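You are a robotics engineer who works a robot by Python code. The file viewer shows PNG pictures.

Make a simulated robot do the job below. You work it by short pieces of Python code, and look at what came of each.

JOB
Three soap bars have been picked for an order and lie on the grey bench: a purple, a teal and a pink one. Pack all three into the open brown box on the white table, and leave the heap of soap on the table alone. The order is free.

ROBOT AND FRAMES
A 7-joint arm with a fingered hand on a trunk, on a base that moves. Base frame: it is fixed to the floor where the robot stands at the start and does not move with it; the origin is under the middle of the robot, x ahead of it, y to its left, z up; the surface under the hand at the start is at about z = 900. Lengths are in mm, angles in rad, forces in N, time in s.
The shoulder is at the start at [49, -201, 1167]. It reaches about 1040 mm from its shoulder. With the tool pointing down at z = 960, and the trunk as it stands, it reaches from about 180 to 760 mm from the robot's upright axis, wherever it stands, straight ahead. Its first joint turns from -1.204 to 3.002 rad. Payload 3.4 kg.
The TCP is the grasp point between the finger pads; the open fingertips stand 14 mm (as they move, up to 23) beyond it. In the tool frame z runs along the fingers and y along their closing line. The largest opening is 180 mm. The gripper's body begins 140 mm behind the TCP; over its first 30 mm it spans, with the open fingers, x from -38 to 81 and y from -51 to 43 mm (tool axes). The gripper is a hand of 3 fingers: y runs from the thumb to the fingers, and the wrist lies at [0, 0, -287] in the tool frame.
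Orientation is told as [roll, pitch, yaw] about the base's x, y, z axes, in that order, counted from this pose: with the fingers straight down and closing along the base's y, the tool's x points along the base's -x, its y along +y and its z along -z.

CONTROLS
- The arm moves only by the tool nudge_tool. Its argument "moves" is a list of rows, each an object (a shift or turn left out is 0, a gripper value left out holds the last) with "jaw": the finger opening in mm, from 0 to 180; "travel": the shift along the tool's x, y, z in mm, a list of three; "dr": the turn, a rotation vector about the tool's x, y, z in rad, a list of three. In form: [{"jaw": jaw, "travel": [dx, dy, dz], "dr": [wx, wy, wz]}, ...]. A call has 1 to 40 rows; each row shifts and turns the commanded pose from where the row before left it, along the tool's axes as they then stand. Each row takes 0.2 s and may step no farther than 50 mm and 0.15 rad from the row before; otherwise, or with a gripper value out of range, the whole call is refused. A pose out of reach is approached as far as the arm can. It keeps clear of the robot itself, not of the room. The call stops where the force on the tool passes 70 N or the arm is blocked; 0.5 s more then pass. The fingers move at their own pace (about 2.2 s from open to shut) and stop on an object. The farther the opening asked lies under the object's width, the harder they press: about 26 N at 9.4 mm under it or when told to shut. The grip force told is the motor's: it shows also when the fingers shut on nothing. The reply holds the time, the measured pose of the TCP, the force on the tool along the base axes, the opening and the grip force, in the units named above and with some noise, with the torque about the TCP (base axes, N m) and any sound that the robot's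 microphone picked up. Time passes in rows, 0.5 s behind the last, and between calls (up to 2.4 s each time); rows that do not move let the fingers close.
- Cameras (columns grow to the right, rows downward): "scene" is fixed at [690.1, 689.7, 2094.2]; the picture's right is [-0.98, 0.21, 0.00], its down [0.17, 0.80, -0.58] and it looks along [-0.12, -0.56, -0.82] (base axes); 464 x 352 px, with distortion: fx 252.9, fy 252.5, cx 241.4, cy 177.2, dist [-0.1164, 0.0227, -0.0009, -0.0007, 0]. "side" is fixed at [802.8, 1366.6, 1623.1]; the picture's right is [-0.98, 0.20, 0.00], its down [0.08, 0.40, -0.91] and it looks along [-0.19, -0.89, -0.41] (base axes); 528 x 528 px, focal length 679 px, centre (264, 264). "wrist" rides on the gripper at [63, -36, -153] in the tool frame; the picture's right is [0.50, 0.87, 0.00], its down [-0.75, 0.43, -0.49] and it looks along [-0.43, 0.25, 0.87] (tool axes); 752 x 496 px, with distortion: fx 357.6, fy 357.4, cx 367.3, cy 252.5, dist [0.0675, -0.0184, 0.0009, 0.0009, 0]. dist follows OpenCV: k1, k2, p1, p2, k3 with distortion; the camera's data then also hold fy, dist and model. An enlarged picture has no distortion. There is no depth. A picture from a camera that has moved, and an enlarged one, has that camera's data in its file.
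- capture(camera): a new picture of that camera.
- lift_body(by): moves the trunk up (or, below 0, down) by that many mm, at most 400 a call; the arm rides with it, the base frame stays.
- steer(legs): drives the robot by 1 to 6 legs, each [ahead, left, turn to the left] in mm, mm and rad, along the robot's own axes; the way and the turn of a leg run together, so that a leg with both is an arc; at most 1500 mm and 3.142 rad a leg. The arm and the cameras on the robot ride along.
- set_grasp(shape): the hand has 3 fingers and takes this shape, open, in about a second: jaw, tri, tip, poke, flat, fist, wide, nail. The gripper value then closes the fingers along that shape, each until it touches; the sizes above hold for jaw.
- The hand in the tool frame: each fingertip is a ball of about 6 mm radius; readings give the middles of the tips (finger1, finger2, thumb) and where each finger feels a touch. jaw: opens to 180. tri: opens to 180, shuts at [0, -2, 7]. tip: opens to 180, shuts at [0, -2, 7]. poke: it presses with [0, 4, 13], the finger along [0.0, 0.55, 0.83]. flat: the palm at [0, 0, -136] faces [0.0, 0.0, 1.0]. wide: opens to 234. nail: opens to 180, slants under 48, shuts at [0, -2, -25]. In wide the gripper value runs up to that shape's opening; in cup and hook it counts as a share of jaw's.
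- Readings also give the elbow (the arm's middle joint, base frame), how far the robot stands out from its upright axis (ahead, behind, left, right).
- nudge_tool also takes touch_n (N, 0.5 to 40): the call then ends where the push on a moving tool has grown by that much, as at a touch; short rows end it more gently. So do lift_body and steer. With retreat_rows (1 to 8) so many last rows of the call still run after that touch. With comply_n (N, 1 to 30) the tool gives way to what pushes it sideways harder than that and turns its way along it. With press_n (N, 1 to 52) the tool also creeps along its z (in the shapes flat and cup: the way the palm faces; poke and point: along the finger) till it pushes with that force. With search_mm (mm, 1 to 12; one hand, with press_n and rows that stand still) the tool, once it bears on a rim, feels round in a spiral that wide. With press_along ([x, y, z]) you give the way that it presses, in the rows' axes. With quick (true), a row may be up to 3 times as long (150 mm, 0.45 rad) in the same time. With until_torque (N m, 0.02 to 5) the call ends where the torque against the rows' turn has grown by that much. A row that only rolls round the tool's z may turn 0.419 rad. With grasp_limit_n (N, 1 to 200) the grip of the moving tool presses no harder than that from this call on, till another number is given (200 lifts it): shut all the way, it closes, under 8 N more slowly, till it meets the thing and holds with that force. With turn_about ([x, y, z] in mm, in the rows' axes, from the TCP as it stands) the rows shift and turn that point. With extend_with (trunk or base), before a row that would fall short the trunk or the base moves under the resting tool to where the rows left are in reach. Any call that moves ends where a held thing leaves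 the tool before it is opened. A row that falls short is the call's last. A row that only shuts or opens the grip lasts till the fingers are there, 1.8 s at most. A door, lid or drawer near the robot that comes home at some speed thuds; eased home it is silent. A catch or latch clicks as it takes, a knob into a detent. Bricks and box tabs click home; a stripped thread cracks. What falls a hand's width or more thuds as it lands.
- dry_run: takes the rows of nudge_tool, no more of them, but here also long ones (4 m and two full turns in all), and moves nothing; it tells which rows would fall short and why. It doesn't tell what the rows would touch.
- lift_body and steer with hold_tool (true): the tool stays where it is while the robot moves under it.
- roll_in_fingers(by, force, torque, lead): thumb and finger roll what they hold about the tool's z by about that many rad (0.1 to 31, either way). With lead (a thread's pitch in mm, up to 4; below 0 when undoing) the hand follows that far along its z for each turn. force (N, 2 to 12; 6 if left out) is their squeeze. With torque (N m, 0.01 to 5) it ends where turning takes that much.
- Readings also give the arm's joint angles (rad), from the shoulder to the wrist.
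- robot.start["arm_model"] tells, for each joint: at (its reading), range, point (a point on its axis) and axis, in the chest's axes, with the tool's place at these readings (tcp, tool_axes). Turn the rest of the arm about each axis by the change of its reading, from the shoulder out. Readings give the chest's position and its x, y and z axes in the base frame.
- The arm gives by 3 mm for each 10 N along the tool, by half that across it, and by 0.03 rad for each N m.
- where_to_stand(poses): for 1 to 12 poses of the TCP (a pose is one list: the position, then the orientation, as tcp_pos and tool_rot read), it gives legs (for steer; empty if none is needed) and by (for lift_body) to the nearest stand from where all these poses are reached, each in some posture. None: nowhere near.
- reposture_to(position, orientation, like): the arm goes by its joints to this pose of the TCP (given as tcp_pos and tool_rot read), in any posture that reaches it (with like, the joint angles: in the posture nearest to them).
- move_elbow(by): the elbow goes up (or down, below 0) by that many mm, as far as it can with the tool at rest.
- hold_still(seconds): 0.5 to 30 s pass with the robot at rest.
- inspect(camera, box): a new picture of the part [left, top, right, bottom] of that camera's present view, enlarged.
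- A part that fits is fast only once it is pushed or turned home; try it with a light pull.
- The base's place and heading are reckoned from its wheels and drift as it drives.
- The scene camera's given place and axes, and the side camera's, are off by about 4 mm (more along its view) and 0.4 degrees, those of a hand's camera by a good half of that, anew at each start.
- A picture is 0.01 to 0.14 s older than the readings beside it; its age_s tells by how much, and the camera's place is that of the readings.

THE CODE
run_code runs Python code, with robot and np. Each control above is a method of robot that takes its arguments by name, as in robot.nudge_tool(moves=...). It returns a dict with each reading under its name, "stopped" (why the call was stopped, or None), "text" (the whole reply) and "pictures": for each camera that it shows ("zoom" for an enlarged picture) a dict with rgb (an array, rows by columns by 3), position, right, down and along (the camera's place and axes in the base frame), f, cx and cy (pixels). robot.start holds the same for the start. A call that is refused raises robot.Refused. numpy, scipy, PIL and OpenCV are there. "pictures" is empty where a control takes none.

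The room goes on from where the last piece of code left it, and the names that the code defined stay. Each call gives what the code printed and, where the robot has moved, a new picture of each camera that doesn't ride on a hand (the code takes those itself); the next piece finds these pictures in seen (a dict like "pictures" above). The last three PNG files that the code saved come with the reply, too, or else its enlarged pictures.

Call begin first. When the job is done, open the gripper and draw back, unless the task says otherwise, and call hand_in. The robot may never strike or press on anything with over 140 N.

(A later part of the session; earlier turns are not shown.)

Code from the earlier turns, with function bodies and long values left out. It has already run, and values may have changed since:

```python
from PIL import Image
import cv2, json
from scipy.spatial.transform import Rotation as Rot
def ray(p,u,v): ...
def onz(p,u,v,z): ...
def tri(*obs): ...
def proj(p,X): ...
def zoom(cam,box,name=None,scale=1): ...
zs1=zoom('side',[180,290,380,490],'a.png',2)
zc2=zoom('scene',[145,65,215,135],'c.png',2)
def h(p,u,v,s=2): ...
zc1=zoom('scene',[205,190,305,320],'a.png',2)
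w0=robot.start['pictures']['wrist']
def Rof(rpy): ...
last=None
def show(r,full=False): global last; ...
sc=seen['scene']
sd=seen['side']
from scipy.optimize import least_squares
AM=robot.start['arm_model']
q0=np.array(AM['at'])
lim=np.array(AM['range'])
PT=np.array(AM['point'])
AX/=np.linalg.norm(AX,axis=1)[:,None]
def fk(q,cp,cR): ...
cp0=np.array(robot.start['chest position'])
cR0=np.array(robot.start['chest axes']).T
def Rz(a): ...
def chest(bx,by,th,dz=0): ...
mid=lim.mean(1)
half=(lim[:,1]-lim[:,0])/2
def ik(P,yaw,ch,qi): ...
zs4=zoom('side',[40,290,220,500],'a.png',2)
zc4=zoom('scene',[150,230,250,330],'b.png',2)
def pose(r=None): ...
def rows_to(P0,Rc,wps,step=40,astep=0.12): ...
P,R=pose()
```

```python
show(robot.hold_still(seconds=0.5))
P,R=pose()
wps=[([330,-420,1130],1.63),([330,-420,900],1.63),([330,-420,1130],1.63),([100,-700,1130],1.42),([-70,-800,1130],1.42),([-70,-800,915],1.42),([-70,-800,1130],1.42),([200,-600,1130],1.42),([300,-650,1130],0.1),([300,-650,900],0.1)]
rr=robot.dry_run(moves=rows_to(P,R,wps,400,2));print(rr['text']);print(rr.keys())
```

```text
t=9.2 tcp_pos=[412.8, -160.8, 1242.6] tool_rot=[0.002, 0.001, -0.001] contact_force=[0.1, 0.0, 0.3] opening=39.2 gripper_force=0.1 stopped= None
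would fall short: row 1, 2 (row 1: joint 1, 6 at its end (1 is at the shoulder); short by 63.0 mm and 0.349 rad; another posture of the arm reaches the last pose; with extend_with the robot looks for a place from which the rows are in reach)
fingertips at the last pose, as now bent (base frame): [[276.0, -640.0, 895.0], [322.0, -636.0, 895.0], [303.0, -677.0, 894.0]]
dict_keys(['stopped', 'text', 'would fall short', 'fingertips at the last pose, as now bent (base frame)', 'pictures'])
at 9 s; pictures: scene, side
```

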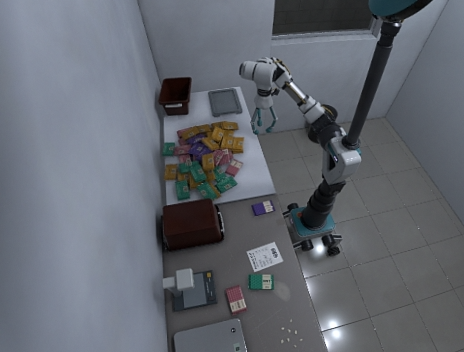

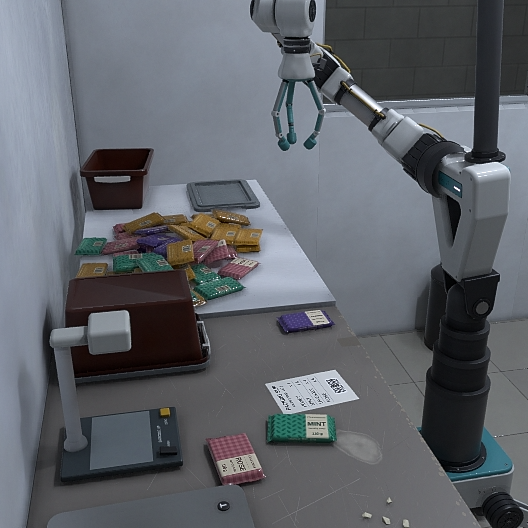

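```python
def test(wps):
    P,R=pose()
    rr=robot.dry_run(moves=rows_to(P,R,wps,400,2));print(rr['text'].split('\n')[0])
test([([450,-160,1100],0.0),([450,-420,1100],1.63),([450,-420,900],1.63),([450,-420,1100],1.63),([250,-700,1100],1.42),([-70,-800,1100],1.42),([-70,-800,915],1.42),([-70,-800,1100],1.42),([300,-650,1100],1.42),([300,-650,900],0.1)])
rng=np.random.default_rng(0)
def ikall(P,yaw,ch,n=25):
    out=[]
    for i in range(n):
        qi=mid+half*rng.uniform(-.8,.8,7); qi[5]=abs(qi[5])
        q,e,er,pts=ik(np.array(P,float),yaw,ch,qi)
        if e<1 and er<0.01 and not any(np.abs(q-o[0]).max()<0.2 for o in out): out.append((q,pts[3]))
    return out
for P,yaw in [([450,-420,1100],1.63),([450,-420,900],1.63),([300,-650,1100],1.42),([-70,-800,1100],1.42),([-70,-800,915],1.42)]:
    print(P)
    for q,el in ikall(P,yaw,chest(0,0,0,0),14): print('   ',q.round(2),el.round(),round(float((half-abs(q-mid)).min()),2))
```

```text
would fall short: row 5, 6, 7, 8, 9, 10 (row 5: joint 1, 6 at its end (1 is at the shoulder); short by 259.0 mm and 0.157 rad; another posture of the arm reaches the last pose; with extend_with the robot looks for a place from which the rows are in reach)
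[450, -420, 1100]
    [ 2.28  1.31 -1.73  1.63 -1.38  1.99  0.28] [ 159. -561. 1237.] 0.02
    [-0.01  2.15  0.16  1.66 -0.99  1.55  0.1 ] [ 106. -516. 1378.] 0.41
    [ 2.65 -0.29  2.01  1.95  0.69  1.25 -1.34] [ 269. -113. 1474.] 0.11
    [ 1.92 -0.4   1.21  2.    1.15  1.87 -1.77] [ 402.  -75. 1270.] 0.0
[450, -420, 900]
    [ 2.46 -0.14  2.28  2.16  1.01  0.78 -1.54] [ 334. -167. 1427.] 0.26
    [ 1.36 -0.4   1.21  2.19  1.67  1.92 -1.78] [ 403.  -75. 1068.] 0.0
    [-0.28  1.99  0.1   1.81 -1.24  1.21  0.22] [ 138. -548. 1304.] 0.58
    [ 1.59  1.45 -1.43  1.8  -1.57  1.63  0.3 ] [ 130. -575. 1166.] 0.38
[300, -650, 1100]
    [ 0.61  2.21 -0.67  1.44 -1.02  1.58 -0.34] [ -32. -518. 1366.] 0.36
    [ 2.35  0.15  1.44  1.77  0.9   1.45 -1.78] [ 338. -285. 1409.] 0.55
    [ 0.42  2.42 -0.58  1.76  2.35 -1.36  3.  ] [ -12. -464. 1440.] 0.0
[-70, -800, 1100]
    [ 1.    2.48 -1.39  1.01 -1.01  1.63 -1.25] [-170. -459. 1348.] 0.09
    [ 2.58  0.92  0.8   1.38  1.07  1.63 -2.37] [ 163. -518. 1350.] 0.38
    [-0.42  2.25 -2.11  1.03 -2.26 -1.57  1.19] [ 145. -514. 1367.] 0.32
    [ 1.08  2.49 -1.17  1.38  2.01 -1.67  2.3 ] [-184. -454. 1337.] 0.07
    [ 2.47  1.02  0.88  1.   -1.92 -1.75  1.1 ] [ 161. -538. 1312.] 0.26
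[-70, -800, 915]
    [ 2.28  1.03  1.26  1.58  1.26  1.34 -2.47] [ 184. -543. 1274.] 0.53
    [ 2.07  1.09  1.4   1.18 -1.81 -1.47  1.02] [ 186. -553. 1232.] 0.54
    [ 0.91  2.43 -1.62  1.55  2.22 -1.08  2.23] [-146. -474. 1352.] 0.14
    [ 0.1   2.28 -2.04  1.47  0.45  0.92 -2.03] [  35. -509. 1396.] 0.29
    [-1.11  0.76  1.85  1.2  -2.04  1.95 -1.16] [-193. -486. 1084.] 0.04
    [-1.04  0.74  1.73  1.58  1.22 -2.01  2.37] [-189. -481. 1062.] 0.0
at 9 s; pictures: scene, side
```

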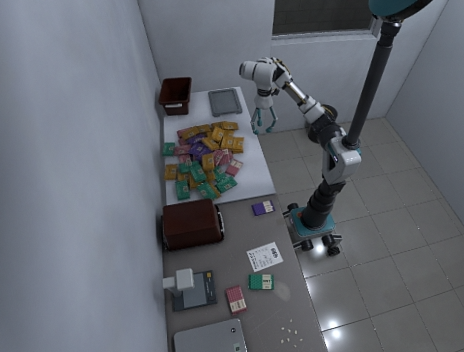

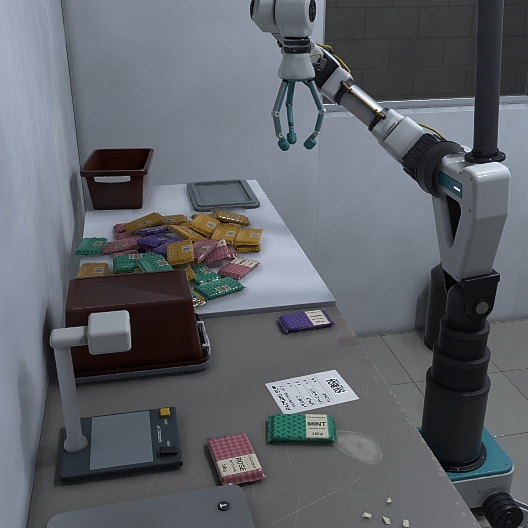

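```python
import time; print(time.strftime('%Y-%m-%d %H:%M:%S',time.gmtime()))
qB=np.array([2.4,0.15,1.44,1.8,0.9,1.6,1.3])
for P in [[300,-421,900],[300,-421,1120],[250,-528,900],[200,-653,900],[260,-580,1200]]:
    q,e,er,pts=ik(np.array(P,float),-1.51,chest(0,0,0),qB);print(P,q.round(2),round(e,1),pts[3].round())
r=robot.reposture_to(position=[260,-580,1200],orientation=[0,0,-1.51],like=q.tolist());show(r,True)
```

```text
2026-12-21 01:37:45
[300, -421, 900] [2.93 0.23 2.23 2.46 0.31 0.33 1.86] 0.1 [ 179. -311. 1513.]
[300, -421, 1120] [ 2.78 -0.4   1.76  2.26  0.55  1.25  1.51] 0.1 [ 216.  -76. 1494.]
[250, -528, 900] [ 2.17 -0.    1.76  2.42  1.34  1.08  0.77] 0.1 [ 390. -228. 1348.]
[200, -653, 900] [2.11 0.33 1.64 2.11 1.31 1.18 0.71] 0.0 [ 371. -353. 1315.]
[260, -580, 1200] [ 2.41 -0.01  1.22  1.84  0.76  1.64  1.08] 0.0 [ 325. -223. 1438.]
Traceback (most recent call last):
  File "code11", line 6, in <module>
    r=robot.reposture_to(position=[260,-580,1200],orientation=[0,0,-1.51],like=q.tolist());show(r,True)
Refused: it found no way there; nothing moved
at 9 s; pictures: scene, side
```

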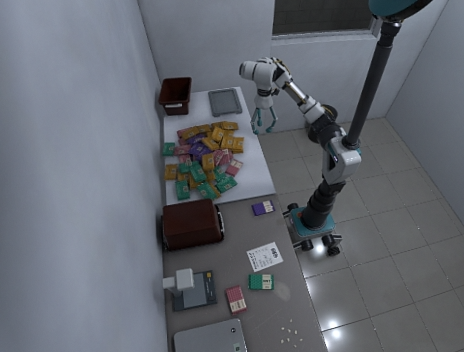

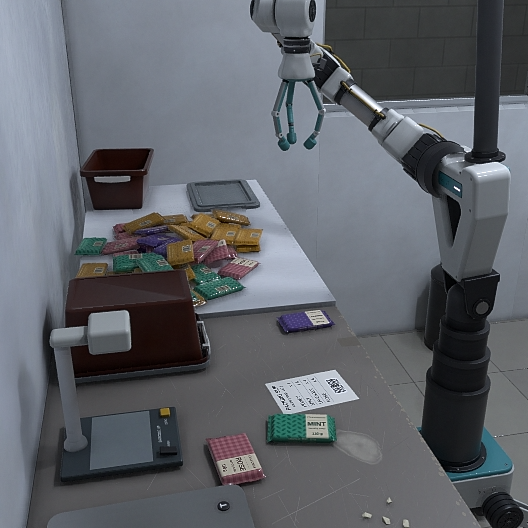

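```python
for X in [763,790,810]:
    print(X); test([([500,-200,1100],0.0),([X,-200,1090],-0.15),([X,-200,920],-0.15),([X,-260,920],-0.15),([X,-140,920],-0.15)])
for dz in [0,100,150]:
  for P in [[763,-200,1090],[763,-200,920],[790,-200,1090],[790,-200,920],[441,-100,900],[441,-100,1100]]:
    q,e,er,pts=ik(np.array(P,float),-0.15,chest(0,0,0,dz),q0);print(dz,P,q.round(2),round(e,1),pts[3].round())
```

```text
763
every row is in reach
790
would fall short: row 2, 3 (row 2: joint 4 at its end (1 is at the shoulder); short by 27.0 mm and 0.017 rad; another posture of the arm reaches the last pose; with extend_with the robot looks for a place from which the rows are in reach)
810
would fall short: row 2, 3, 4, 5 (row 2: joint 3, 4 at its end (1 is at the shoulder); short by 46.0 mm and 0.017 rad; the last pose is in reach with the trunk moved by -50.0 mm; with extend_with the robot looks for a place from which the rows are in reach)
0 [763, -200, 1090] [ 1.95  0.14 -1.58  0.1  -1.57  1.85  1.68] 0.8 [ 420. -221. 1277.]
0 [763, -200, 920] [ 1.76  0.35 -1.71  0.55 -1.44  1.59  1.91] 0.0 [ 421. -301. 1197.]
0 [790, -200, 1090] [ 1.98  0.11 -2.57  0.08 -0.6   1.78  1.65] 13.8 [ 424. -223. 1260.]
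0 [790, -200, 920] [ 1.72  0.17 -1.54  0.16 -1.6   1.63  1.71] 0.4 [ 434. -231. 1188.]
0 [441, -100, 900] [ 1.93  0.76 -1.85  1.99 -1.43  1.41  2.91] 0.0 [ 343. -439. 1239.]
0 [441, -100, 1100] [ 2.38  0.71 -1.91  1.83 -1.02  1.59  2.75] 0.0 [ 293. -425. 1363.]
100 [763, -200, 1090] [ 1.86  0.32 -1.75  0.48 -1.39  1.68  1.87] 0.0 [ 420. -288. 1333.]
100 [763, -200, 920] [ 1.6   0.35 -1.64  0.53 -1.53  1.47  1.91] 0.0 [ 422. -299. 1241.]
100 [790, -200, 1090] [ 1.75  0.11 -0.28  0.15 -2.86  1.79  1.65] 2.0 [ 430. -232. 1329.]
100 [790, -200, 920] [ 1.58  0.15 -1.43  0.13 -1.71  1.5   1.69] 0.6 [ 434. -224. 1237.]
100 [441, -100, 900] [ 1.56  0.77 -1.66  1.96 -1.7   1.45  2.93] 0.0 [ 347. -441. 1234.]
100 [441, -100, 1100] [ 2.2   0.74 -1.91  1.94 -1.2   1.47  2.84] 0.0 [ 318. -435. 1412.]
150 [763, -200, 1090] [ 1.79  0.35 -1.72  0.54 -1.42  1.61  1.9 ] 0.0 [ 421. -299. 1357.]
150 [763, -200, 920] [ 1.52  0.32 -1.59  0.47 -1.57  1.42  1.87] 0.0 [ 421. -288. 1262.]
150 [790, -200, 1090] [ 1.74  0.15 -1.5   0.13 -1.64  1.65  1.69] 0.6 [ 434. -224. 1349.]
150 [790, -200, 920] [ 1.45  0.11 -0.26  0.15 -2.86  1.49  1.65] 2.1 [ 431. -232. 1264.]
150 [441, -100, 900] [ 1.36  0.76 -1.54  1.93 -1.84  1.48  2.9 ] 0.0 [ 338. -439. 1228.]
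150 [441, -100, 1100] [ 2.08  0.75 -1.89  1.97 -1.31  1.43  2.88] 0.0 [ 331. -437. 1429.]
at 9 s; pictures: scene, side
```

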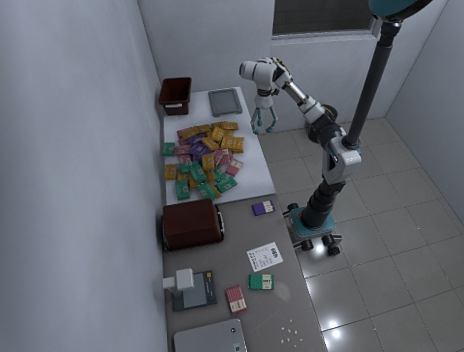

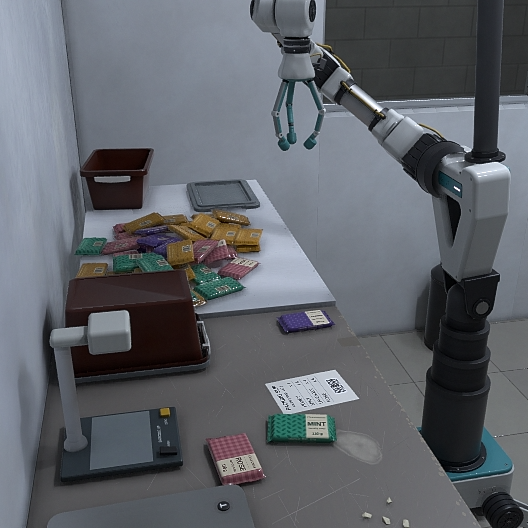

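```python
def go(wps,step=40,astep=0.12,jaw=None,**kw):
    P,R=pose()
    rows=rows_to(P,R,wps,step,astep)
    if jaw is not None: rows[0]['jaw']=jaw
    for i in range(0,len(rows),40):
        r=robot.nudge_tool(moves=rows[i:i+40],**kw);show(r)
        if r['stopped'] or 'short' in r['text']: print(r['text']);break
    return r
def wrist(name=None):
    p=robot.capture(camera='wrist')['pictures']['wrist']
    if name: Image.fromarray(p['rgb']).save(name)
    return p
go([([440,-160,1020],0.0)],jaw=130)
r=robot.lift_body(by=100);show(r,True)
r=robot.steer(legs=[[-330,-300,0]]);show(r);print(r['robot x, y, heading'])
wa=wrist('a.png')
```

```text
t=11.2 tcp_pos=[439.2, -161.5, 1020.8] tool_rot=[0.002, 0.001, -0.001] contact_force=[-0.8, 0.6, 0.5] opening=132.4 gripper_force=0.1 stopped= None
t=13.1 tcp_pos=[439.8, -159.6, 1119.2] tool_rot=[0.003, -0.004, 0.001] contact_force=[-1.0, -0.8, -0.4] opening=132.4 gripper_force=0.1 stopped= None
t: 13.1
tcp_pos: [439.8, -159.6, 1119.2]
tool_rot: [0.003, -0.004, 0.001]
contact_force: [-1.0, -0.8, -0.4]
moment: [0.03, 0.02, -0.01]
opening: 132.4
gripper_force: 0.1
shape: jaw
fingertips: [[62.2, 34.5, 7.7], [-61.4, 34.6, 8.6], [-0.3, -71.0, 8.1]]
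joint angles: [1.784, 0.864, -1.447, 1.892, -1.372, 1.784, 2.627]
elbow: [295.7, -473.7, 1329.0]
trunk travel left (down, up): [-375.0, 167.0]
robot x, y, heading: [-1.6, -3.0, 0.001]
stands out: [547.0, 255.0, 237.0, 553.0]
chest position: [10.5, -4.9, 1272.0]
chest axes: [[0.9997, 0.0001, -0.0251], [0.0, 1.0, 0.0043], [0.0251, -0.0043, 0.9997]]
t=16.8 tcp_pos=[108.3, -459.9, 1121.6] tool_rot=[-0.001, -0.003, 0.006] contact_force=[0.2, 0.1, -0.3] opening=132.4 gripper_force=0.0 stopped= None
[-333.8, -305.4, 0.008]
at 17 s; pictures: scene, side, a.png
```

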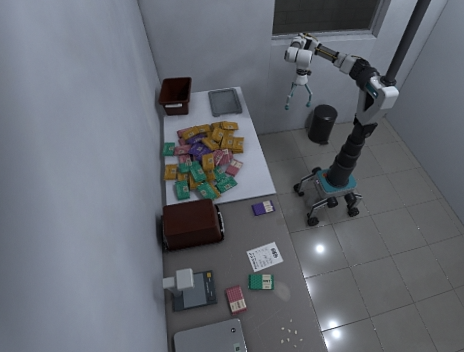

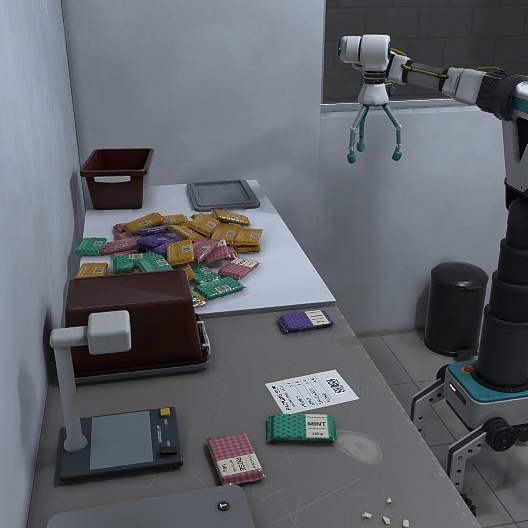

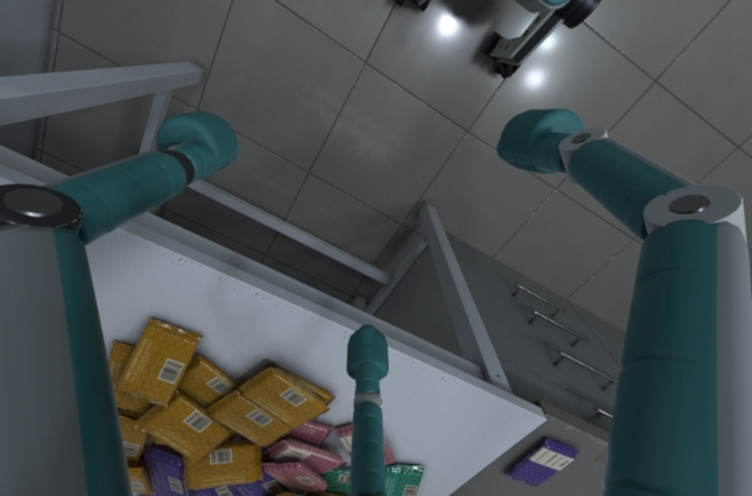

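```python
for n,uv,z in [('leg far',(203,70),0),('leg far',(200,82),0),('leg near',(420,205),0),('leg near',(432,204),0),('table corner',(546,418),897),('table edge',(130,232),897),('stretch',(195,185),150),('stretch',(388,280),150),('stretch',(195,185),250),('stretch',(388,280),250),('cab',(450,235),0),('cab',(570,300),0),('wheel',(500,70),40),('side stretch',(165,92),150),('side stretch',(425,237),150)]:
    print(n,z,onz(wa,*uv,z).round())
print(tri((wa,546,418),(w0,503,136),h(zs1,822,58),h(zc1,568,12)))
za=zoom('wrist',[380,150,700,450],'a.png',1)
```

```text
leg far 0 [ 361. -907.    0.]
leg far 0 [ 399. -905.    0.]
leg near 0 [387. -66.   0.]
leg near 0 [361. -29.   0.]
table corner 897 [345.   6. 897.]
table edge 897 [ 342. -638.  897.]
stretch 150 [ 658. -783.  150.]
stretch 150 [658. -49. 150.]
stretch 250 [ 604. -757.  250.]
stretch 250 [603. -89. 250.]
cab 0 [433. 109.   0.]
cab 0 [429. 741.   0.]
wheel 40 [-102. -120.   40.]
side stretch 150 [ 432. -933.  150.]
side stretch 150 [437. -33. 150.]
(array([347.5,   8.7, 896.6]), [1.5, 2.7, 1.3, 2.9])
at 17 s; pictures: a.png
```

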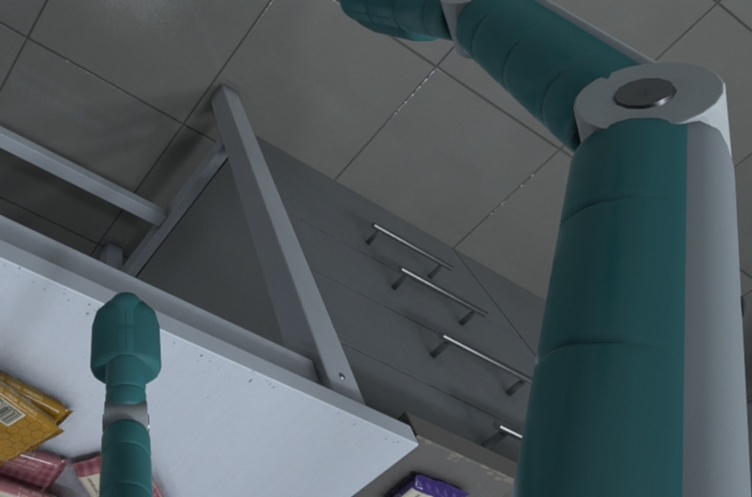

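```python
def drive(pts,**kw):
    for (x,y,th) in pts:
        bx,by,bt=last['robot x, y, heading']
        d=Rz(-bt)@np.array([x-bx,y-by,0])
        r=robot.steer(legs=[[float(d[0]),float(d[1]),float(th-bt)]],**kw);show(r);print(' base',r['robot x, y, heading'])
        if r['stopped']: print(r['text']);break
    return r
drive([(-100,260,0),(0,260,0)])
go([([441,101,1010],0.06)])
wl=wrist('a.png')
print(last['joint angles'])
for P in [(500.3,55.1,893),(498.5,124,895),(382.3,117.8,896),(387.5,49.7,895)]: print(proj(wl,P))
```

```text
t=21.1 tcp_pos=[345.8, 104.4, 1122.6] tool_rot=[-0.004, -0.003, -0.009] contact_force=[0.4, 0.5, -0.3] opening=132.4 gripper_force=0.1 stopped= None
 base [-90.9, 265.9, -0.017]
t=23.2 tcp_pos=[441.8, 103.9, 1122.1] tool_rot=[0.003, -0.004, 0.006] contact_force=[-0.5, -0.5, 0.3] opening=132.4 gripper_force=0.0 stopped= None
 base [3.2, 262.5, 0.006]
t=24.5 tcp_pos=[440.1, 102.4, 1010.5] tool_rot=[0.002, 0.0, 0.055] contact_force=[-0.4, 0.2, 0.0] opening=132.4 gripper_force=0.0 stopped= None
[1.613, 0.901, -1.517, 1.958, -1.538, 1.632, 2.58]
[273.291 190.67 ]
[348.822 233.07 ]
[429.843 102.437]
[341.166  46.145]
at 24 s; pictures: scene, side, a.png
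```

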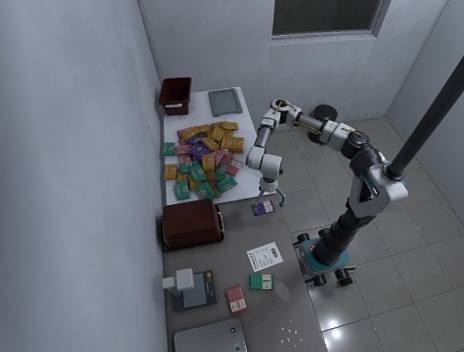

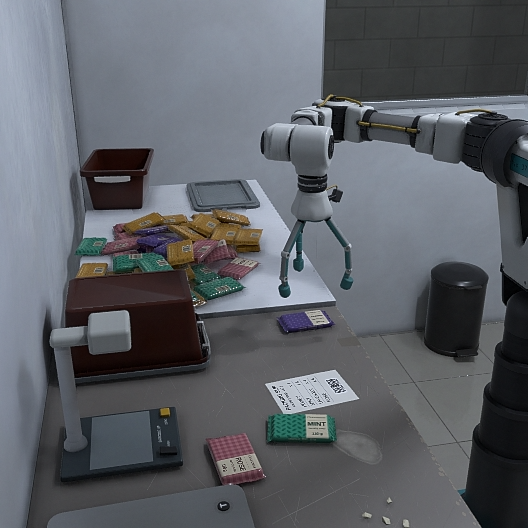

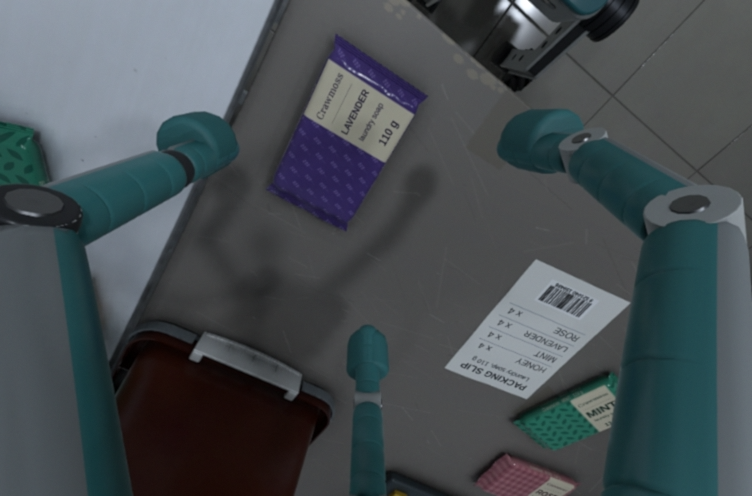

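```python
def barpose(p,uvs,z):
    C=np.array([onz(p,u,v,z) for u,v in uvs]);c=C.mean(0)
    # order: end1 a,b ; end2 c,d (a-d and b-c are the long sides)
    L=(C[0]+C[1]-C[2]-C[3])/2
    print('corners',C[:,:2].round(1).tolist(),'centre',c.round(1),'len',np.linalg.norm(L).round(1),'w',np.linalg.norm(C[0]-C[1]).round(1),np.linalg.norm(C[2]-C[3]).round(1),'ang',np.arctan2(L[1],L[0]).round(3))
    return c,np.arctan2(L[1],L[0])
barpose(wl,[(267,189),(346,230),(428,97),(337,35)],894)
zl1=zoom('wrist',[230,20,470,240],'b.png')
go([([441,101,945],0.06)])
wl2=wrist('a.png')
zl2=zoom('wrist',[180,20,540,320],'c.png')
```

```text
corners [[501.4, 50.5], [497.9, 120.8], [380.4, 115.0], [383.9, 44.4]] centre [440.9  82.7 894. ] len 117.6 w 70.4 70.7 ang 0.05
t=25.5 tcp_pos=[442.3, 100.6, 942.4] tool_rot=[-0.006, 0.005, 0.065] contact_force=[0.2, 0.0, 0.3] opening=132.4 gripper_force=0.1 stopped= None
at 25 s; pictures: scene, side, b.png, a.png, c.png
```

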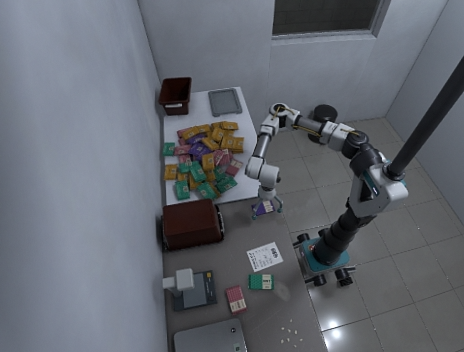

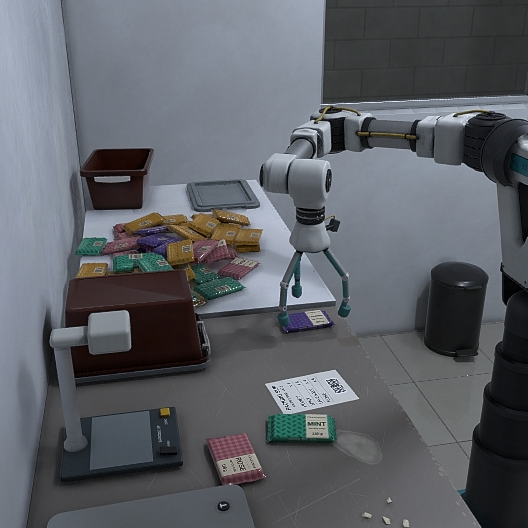

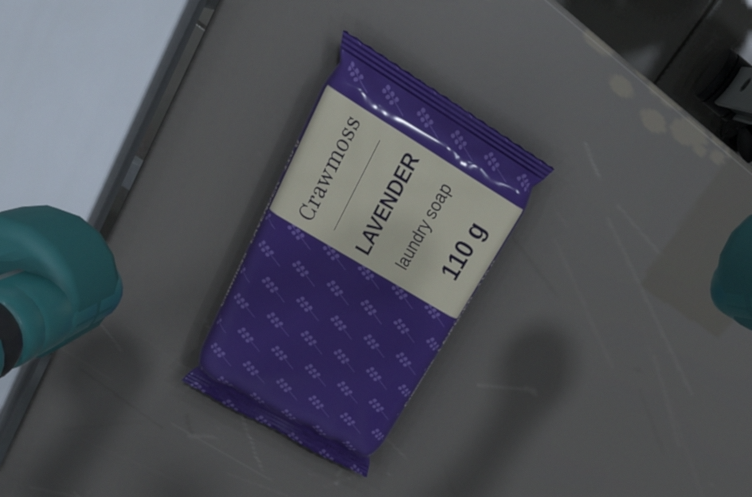

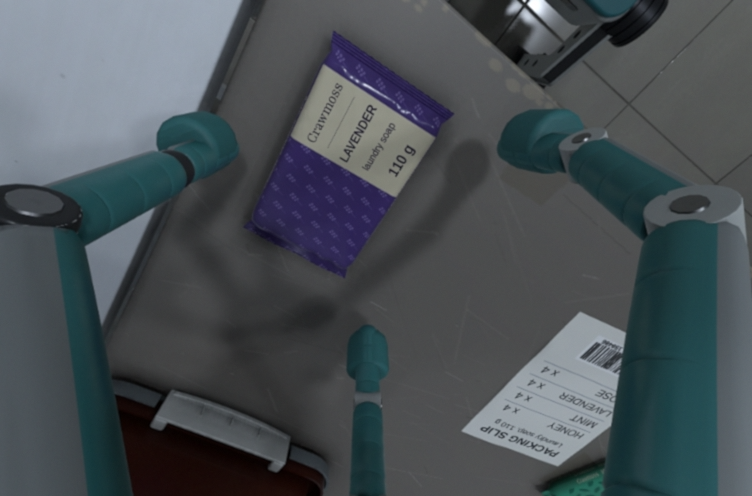

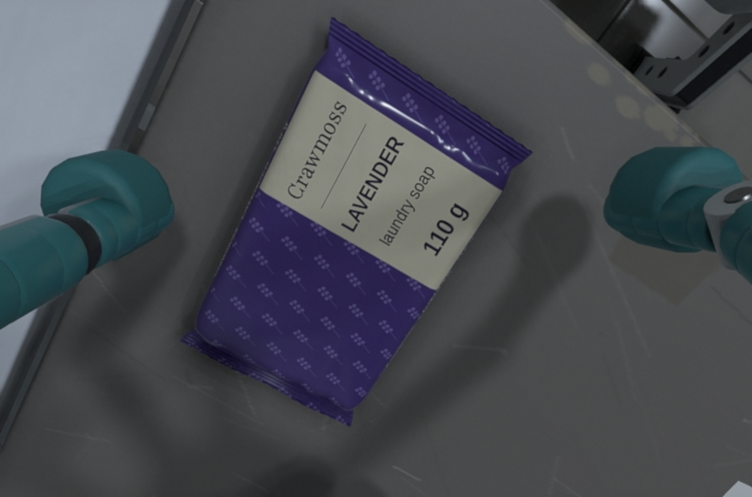

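```python
u2=[(180,339),(350,426),(532,153),(332,16)];u1=[(183,379),(367,477),(553,168),(344,30)]
for z in [890,894]:
    barpose(zl2,u2,z);barpose(zl1,u1,z)
for a,b in zip(u1,u2): print(tri((zl1,*a),(zl2,*b)))
c,ang=barpose(zl2,u2,893)
def grasp_xy(c,yaw,off=14): return np.array(c[:2])+off*np.array([-np.sin(yaw),np.cos(yaw)])
g=grasp_xy(c,ang);print(g)
go([([g[0],g[1],925],ang)],jaw=130)
r=go([([g[0],g[1],893],ang)],step=3,touch_n=3)
print(r['text'])
wrist('a.png');zoom('side',[260,260,370,370],'b.png')
```

```text
corners [[505.9, 48.0], [503.5, 121.6], [382.1, 115.0], [385.5, 42.0]] centre [444.2  81.7 890. ] len 121.1 w 73.7 73.1 ang 0.053
corners [[503.3, 49.7], [500.6, 122.6], [379.9, 115.2], [383.8, 43.2]] centre [441.9  82.7 890. ] len 120.3 w 73.0 72.1 ang 0.058
corners [[503.5, 48.3], [501.1, 120.5], [382.1, 113.9], [385.4, 42.3]] centre [443.   81.2 894. ] len 118.7 w 72.2 71.7 ang 0.053
corners [[501.4, 49.9], [498.8, 121.7], [379.9, 114.4], [383.7, 43.5]] centre [441.   82.4 894. ] len 118.5 w 71.9 71.0 ang 0.058
(array([494.5,  49.9, 909.2]), [0.7, 0.7])
(array([495.7, 119. , 902.2]), [1.1, 1.1])
(array([381. , 116.4, 884.1]), [1.1, 1.1])
(array([384.1,  45.1, 920. ]), [1.0, 1.0])
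corners [[504.1, 48.2], [501.7, 120.8], [382.1, 114.2], [385.4, 42.2]] centre [443.3  81.3 893. ] len 119.3 w 72.6 72.0 ang 0.053
[442.609  95.327]
t=26.2 tcp_pos=[443.5, 94.8, 926.1] tool_rot=[0.001, -0.005, 0.055] contact_force=[0.2, 0.1, -0.1] opening=132.4 gripper_force=0.1 stopped= None
t=28.9 tcp_pos=[441.1, 95.5, 903.7] tool_rot=[0.004, -0.002, 0.054] contact_force=[-0.5, 0.5, 2.9] opening=111.3 gripper_force=6.5 stopped= stopped in row 11: the force on the tool changed by as much as was asked; the commanded pose now lies on the row's line, as far along as the tool got
t: 28.9
tcp_pos: [441.1, 95.5, 903.7]
tool_rot: [0.004, -0.002, 0.054]
contact_force: [-0.5, 0.5, 2.9]
moment: [0.07, 0.03, 0.03]
opening: 111.3
gripper_force: 6.5
shape: jaw
fingertips: [[49.9, 29.3, 8.1], [-50.4, 29.0, 8.3], [-0.4, -62.2, 8.2]]
touch: [[52.7, 28.9, 15.2], [-52.9, 29.6, 15.0], -]
joint angles: [1.452, 0.913, -1.604, 1.937, -1.709, 1.463, 2.559]
elbow: [291.4, -222.7, 1232.8]
joints allow a turn about the tool's z of: [0.349, -5.411]
trunk travel left (down, up): [-378.0, 164.0]
robot x, y, heading: [3.2, 262.8, 0.006]
stands out: [546.0, 278.0, 248.0, 562.0]
chest position: [10.5, 255.8, 1272.3]
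chest axes: [[0.9997, 0.0077, -0.025], [-0.0076, 1.0, 0.0043], [0.025, -0.0041, 0.9997]]
stopped in row 11: the force on the tool changed by as much as was asked; the commanded pose now lies on the row's line, as far along as the tool got
t: 28.9
tcp_pos: [441.1, 95.5, 903.7]
tool_rot: [0.004, -0.002, 0.054]
contact_force: [-0.5, 0.5, 2.9]
moment: [0.07, 0.03, 0.03]
opening: 111.3
gripper_force: 6.5
shape: jaw
fingertips: [[49.9, 29.3, 8.1], [-50.4, 29.0, 8.3], [-0.4, -62.2, 8.2]]
touch: [[52.7, 28.9, 15.2], [-52.9, 29.6, 15.0], -]
joint angles: [1.452, 0.913, -1.604, 1.937, -1.709, 1.463, 2.559]
elbow: [291.4, -222.7, 1232.8]
joints allow a turn about the tool's z of: [0.349, -5.411]
trunk travel left (down, up): [-378.0, 164.0]
robot x, y, heading: [3.2, 262.8, 0.006]
stands out: [546.0, 278.0, 248.0, 562.0]
chest position: [10.5, 255.8, 1272.3]
chest axes: [[0.9997, 0.0077, -0.025], [-0.0076, 1.0, 0.0043], [0.025, -0.0041, 0.9997]]
stopped in row 11: the force on the tool changed by as much as was asked; the commanded pose now lies on the row's line, as far along as the tool got
at 29 s; pictures: scene, side, a.png, b.png
```

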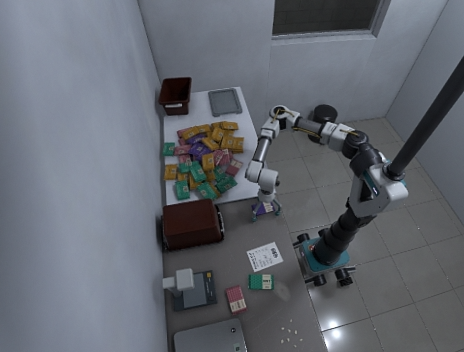

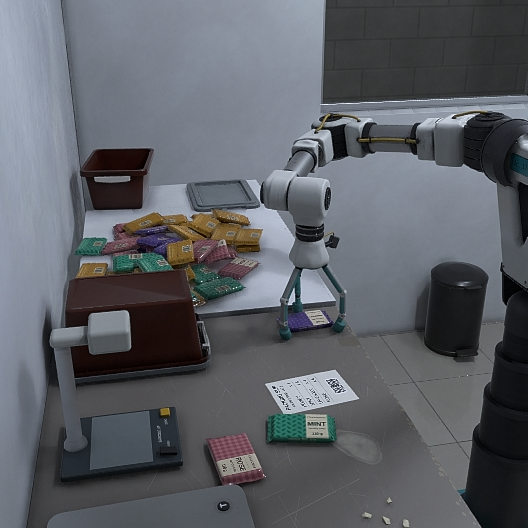

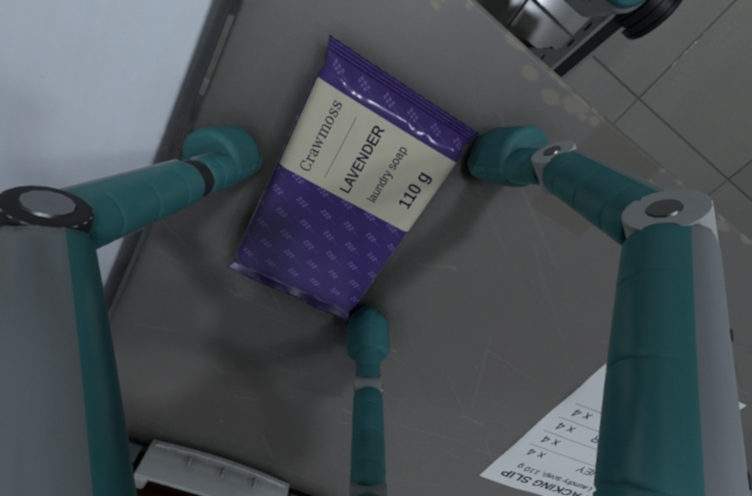

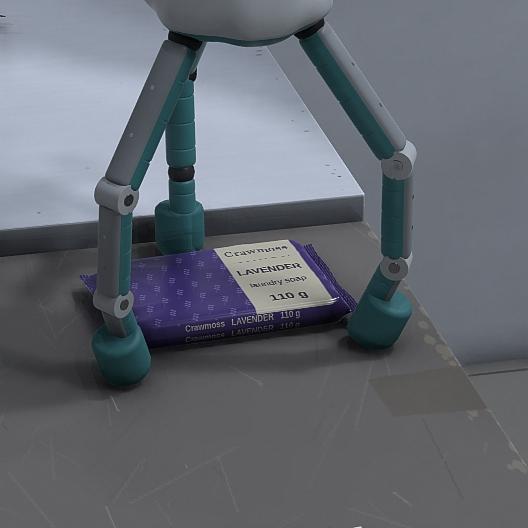

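```python
r=robot.nudge_tool(moves=[{'jaw':120,'travel':[0,2,-2.0]},{},{}]);show(r);print(r['fingertips'],r.get('touch'))
r=robot.nudge_tool(moves=[{'jaw':112},{'jaw':106},{'jaw':100},{'jaw':94},{'jaw':88},{'jaw':80},{},{}],grasp_limit_n=12);show(r,True)
wrist('a.png');zoom('side',[260,260,370,370],'b.png')
```

```text
t=30.3 tcp_pos=[441.0, 97.6, 904.5] tool_rot=[0.003, -0.004, 0.054] contact_force=[0.4, -0.6, 0.5] opening=118.5 gripper_force=0.0 stopped= None
[[56.7, 33.1, 7.6], [-58.0, 33.1, 6.4], [-0.4, -66.1, 7.4]] None
t=33.2 tcp_pos=[441.1, 97.4, 905.0] tool_rot=[0.003, -0.004, 0.054] contact_force=[0.3, -0.2, -0.1] opening=81.4 gripper_force=5.4 stopped= None
t: 33.2
tcp_pos: [441.1, 97.4, 905.0]
tool_rot: [0.003, -0.004, 0.054]
contact_force: [0.3, -0.2, -0.1]
mean force: [-0.01, -0.03, 0.06]
moment: [-0.04, 0.05, 0.02]
opening: 81.4
gripper_force: 5.4
shape: jaw
fingertips: [[34.6, 25.3, 7.4], [-34.6, 24.7, 6.4], [0.3, -52.7, 7.3]]
touch: [[34.2, 20.7, 7.2], [-34.6, 21.1, 6.9], [0.1, -47.4, 8.3]]
joint angles: [1.454, 0.909, -1.602, 1.941, -1.709, 1.468, 2.566]
elbow: [290.4, -220.7, 1235.6]
joints allow a turn about the tool's z of: [0.349, -5.585]
trunk travel left (down, up): [-378.0, 164.0]
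robot x, y, heading: [3.2, 262.8, 0.006]
stands out: [545.0, 278.0, 248.0, 561.0]
chest position: [10.8, 255.6, 1272.3]
chest axes: [[0.9997, 0.0077, -0.0252], [-0.0076, 1.0, 0.0044], [0.0253, -0.0042, 0.9997]]
at 33 s; pictures: scene, side, a.png, b.png
```

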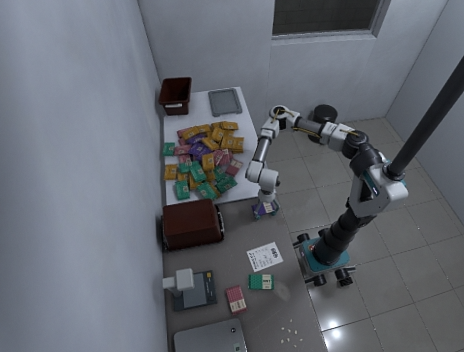

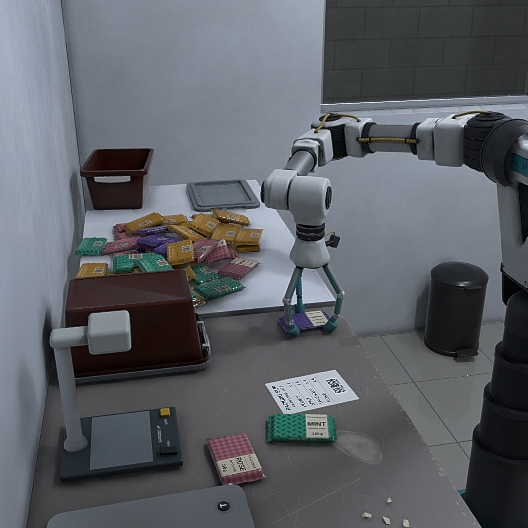

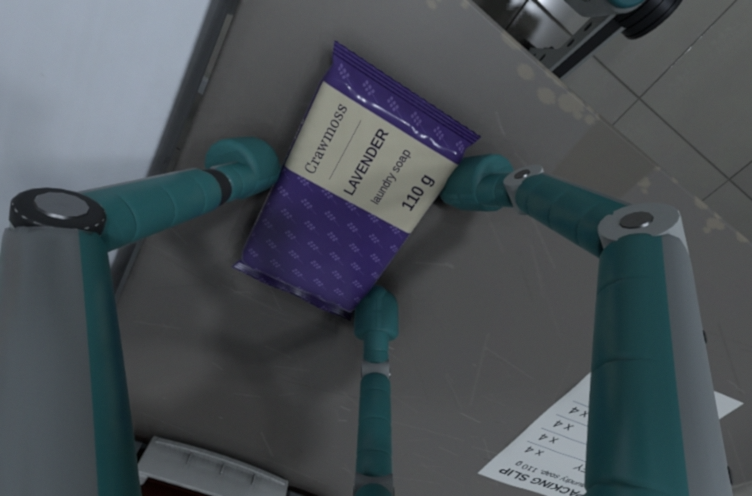

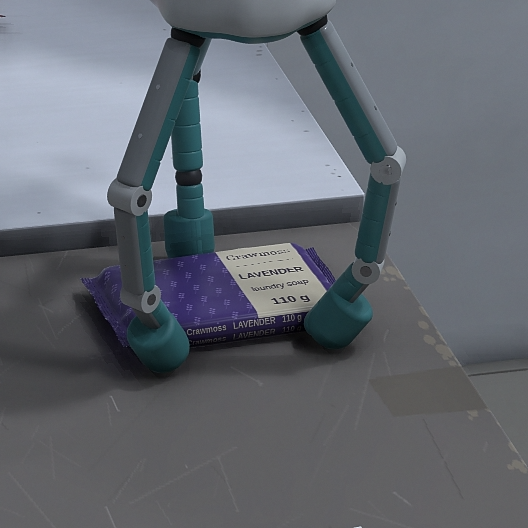

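```python
r=robot.nudge_tool(moves=[{'jaw':74},{},{},{}],grasp_limit_n=11);show(r);print(r['fingertips'],r.get('touch'))
r=robot.nudge_tool(moves=[{'travel':[0,0,-5]}]*5+[{},{},{}]);show(r);print(r['fingertips'],r.get('touch'),r.get('mean force'))
wrist('a.png');zoom('side',[260,250,370,360],'b.png')
```

```text
t=34.1 tcp_pos=[441.1, 97.5, 904.9] tool_rot=[0.001, -0.004, 0.052] contact_force=[-0.3, -0.2, 1.3] opening=80.2 gripper_force=10.5 stopped= None
[[32.3, 24.9, 6.3], [-33.0, 24.6, 6.8], [0.4, -51.1, 6.8]] [[31.6, 21.1, 7.0], [-32.3, 21.3, 6.3], [-0.3, -48.2, 6.7]]
t=35.8 tcp_pos=[441.2, 96.9, 929.3] tool_rot=[0.003, -0.004, 0.052] contact_force=[0.4, 0.3, -0.9] opening=80.0 gripper_force=11.3 stopped= None
[[32.3, 24.9, 6.3], [-33.0, 24.6, 6.8], [0.4, -51.1, 6.8]] [[32.3, 21.2, 7.0], [-32.9, 21.2, 7.4], [0.9, -48.3, 7.3]] [0.05, 0.18, -1.12]
at 36 s; pictures: scene, side, a.png, b.png
```

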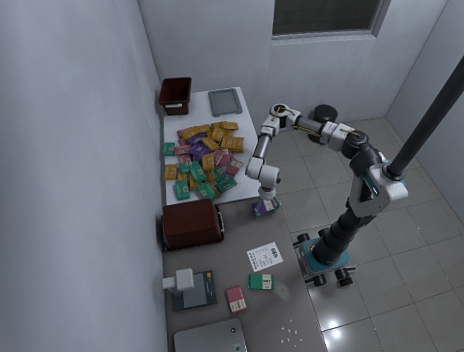

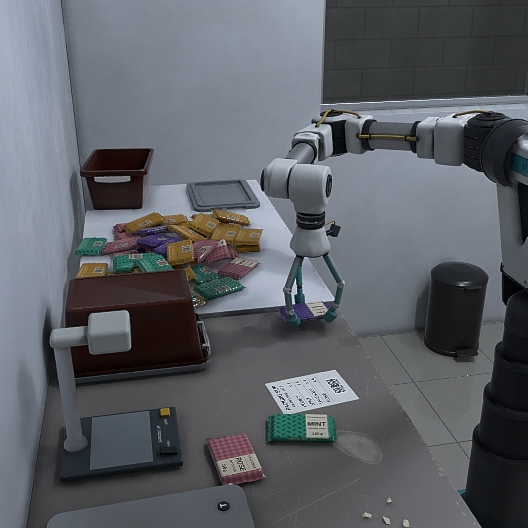

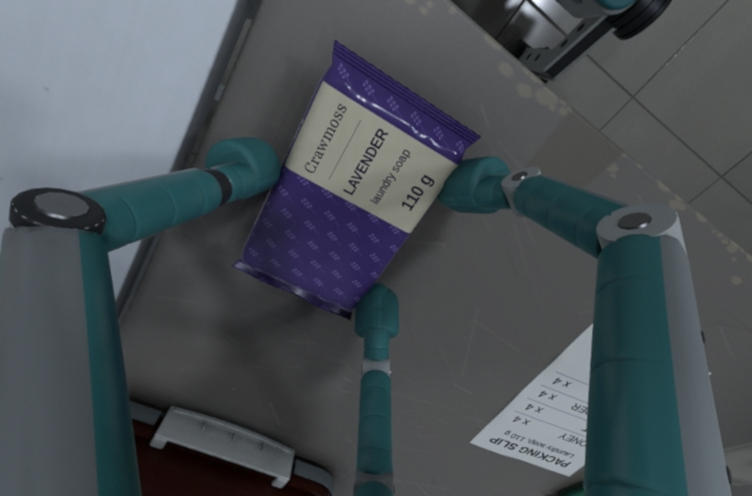

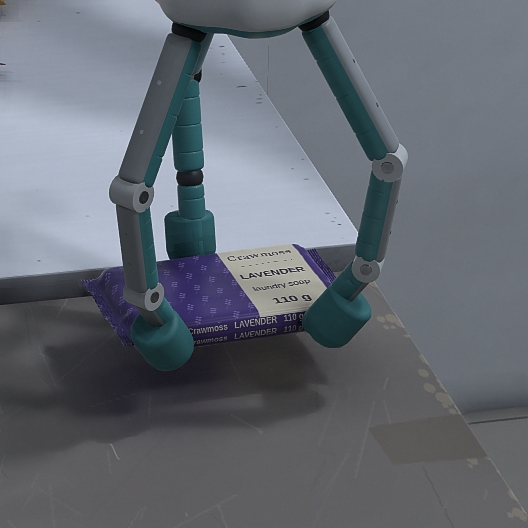

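```python
go([([450,90,1105],0.0)],step=25)
drive([(0,-570,0)])
print(last.get('touch'))
wb=wrist('a.png')
for n,P in [('far leg',(361,-907,0)),('table far corner',(342,-985,897))]: print(n,proj(wb,P))
```

```text
t=37.1 tcp_pos=[444.8, 94.7, 980.3] tool_rot=[0.002, -0.002, 0.039] contact_force=[0.5, 0.1, -0.7] opening=73.3 gripper_force=0.1 stopped= stopped in row 5: the held thing left the tool; the commanded pose is now the measured one
t: 37.1
tcp_pos: [444.8, 94.7, 980.3]
tool_rot: [0.002, -0.002, 0.039]
contact_force: [0.5, 0.1, -0.7]
moment: [-0.02, 0.04, 0.03]
opening: 73.3
gripper_force: 0.1
shape: jaw
fingertips: [[36.8, 23.1, 6.6], [-37.3, 22.6, 7.4], [0.1, -43.2, 7.0]]
joint angles: [1.546, 0.918, -1.515, 1.951, -1.595, 1.599, 2.571]
elbow: [289.2, -221.6, 1262.2]
joints allow a turn about the tool's z of: [0.349, -5.411]
trunk travel left (down, up): [-378.0, 164.0]
robot x, y, heading: [3.0, 262.8, 0.006]
stands out: [548.0, 278.0, 248.0, 565.0]
chest position: [12.2, 256.0, 1272.0]
chest axes: [[0.9996, 0.0077, -0.026], [-0.0076, 1.0, 0.0045], [0.026, -0.0043, 0.9997]]
stopped in row 5: the held thing left the tool; the commanded pose is now the measured one
t=41.8 tcp_pos=[429.9, -734.1, 980.5] tool_rot=[-0.004, -0.001, 0.011] contact_force=[0.0, 0.5, -0.2] opening=73.4 gripper_force=0.2 stopped= None
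 base [-7.5, -558.4, -0.017]
None
far leg [325.71   12.145]
table far corner [ -44.793 -306.139]
at 42 s; pictures: scene, side, a.png
```

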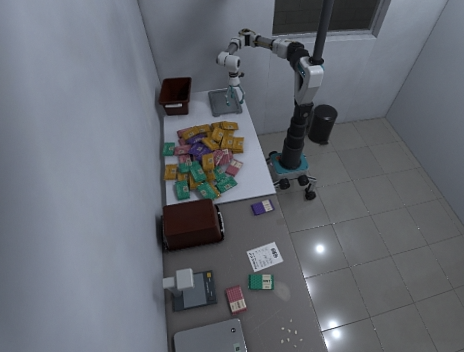

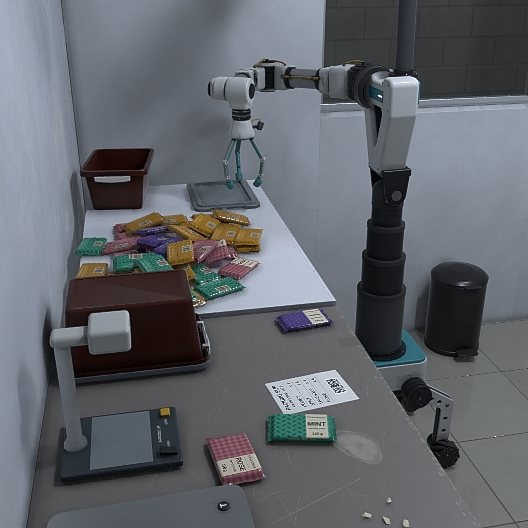

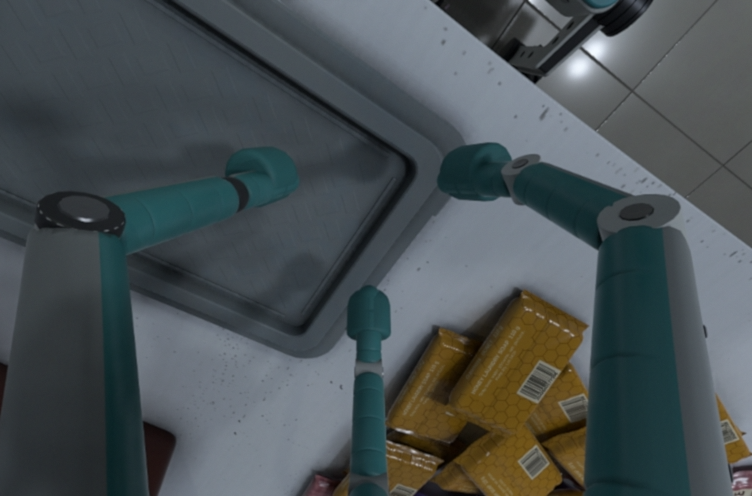

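```python
class Halt(Exception): pass
def go(wps,step=40,astep=0.12,jaw=None,ok_stop=False,**kw):
    P,R=pose()
    rows=rows_to(P,R,wps,step,astep)
    if jaw is not None: rows[0]['jaw']=jaw
    for i in range(0,len(rows),40):
        r=robot.nudge_tool(moves=rows[i:i+40],**kw);show(r)
        if r['stopped'] or 'short' in r['text']:
            if ok_stop: break
            print(r['text']);raise Halt()
    return r
def drive(pts,**kw):
    for (x,y,th) in pts:
        bx,by,bt=last['robot x, y, heading']
        d=Rz(-bt)@np.array([x-bx,y-by,0])
        r=robot.steer(legs=[[float(d[0]),float(d[1]),float(th-bt)]],**kw);show(r);print(' base',r['robot x, y, heading'])
        if r['stopped']: print(r['text']);raise Halt()
    return r
go([([430,-734,1110],0.0)])
def cmp_side(name,box=(60,170,350,350),k=3):
    a=robot.start['pictures']['side']['rgb'];b=robot.capture(camera='side')['pictures']['side']['rgb']
    l,t,r_,bo=box
    A=a[t:bo,l:r_];B=b[t:bo,l:r_]
    D=np.clip(np.abs(cv2.GaussianBlur(A,(3,3),0).astype(int)-cv2.GaussianBlur(B,(3,3),0))*4,0,255).astype(np.uint8)
    im=np.vstack([A,B,D]);Image.fromarray(im).resize((im.shape[1]*k,im.shape[0]*k),Image.BICUBIC).save(name)
cmp_side('a.png',k=2)
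zoom('side',[265,280,345,360],'b.png')
```

```text
t=43.3 tcp_pos=[429.7, -741.3, 1110.0] tool_rot=[0.004, -0.003, 0.001] contact_force=[0.0, -0.3, 0.7] opening=73.4 gripper_force=0.0 stopped= None
at 43 s; pictures: scene, side, a.png, b.png
```

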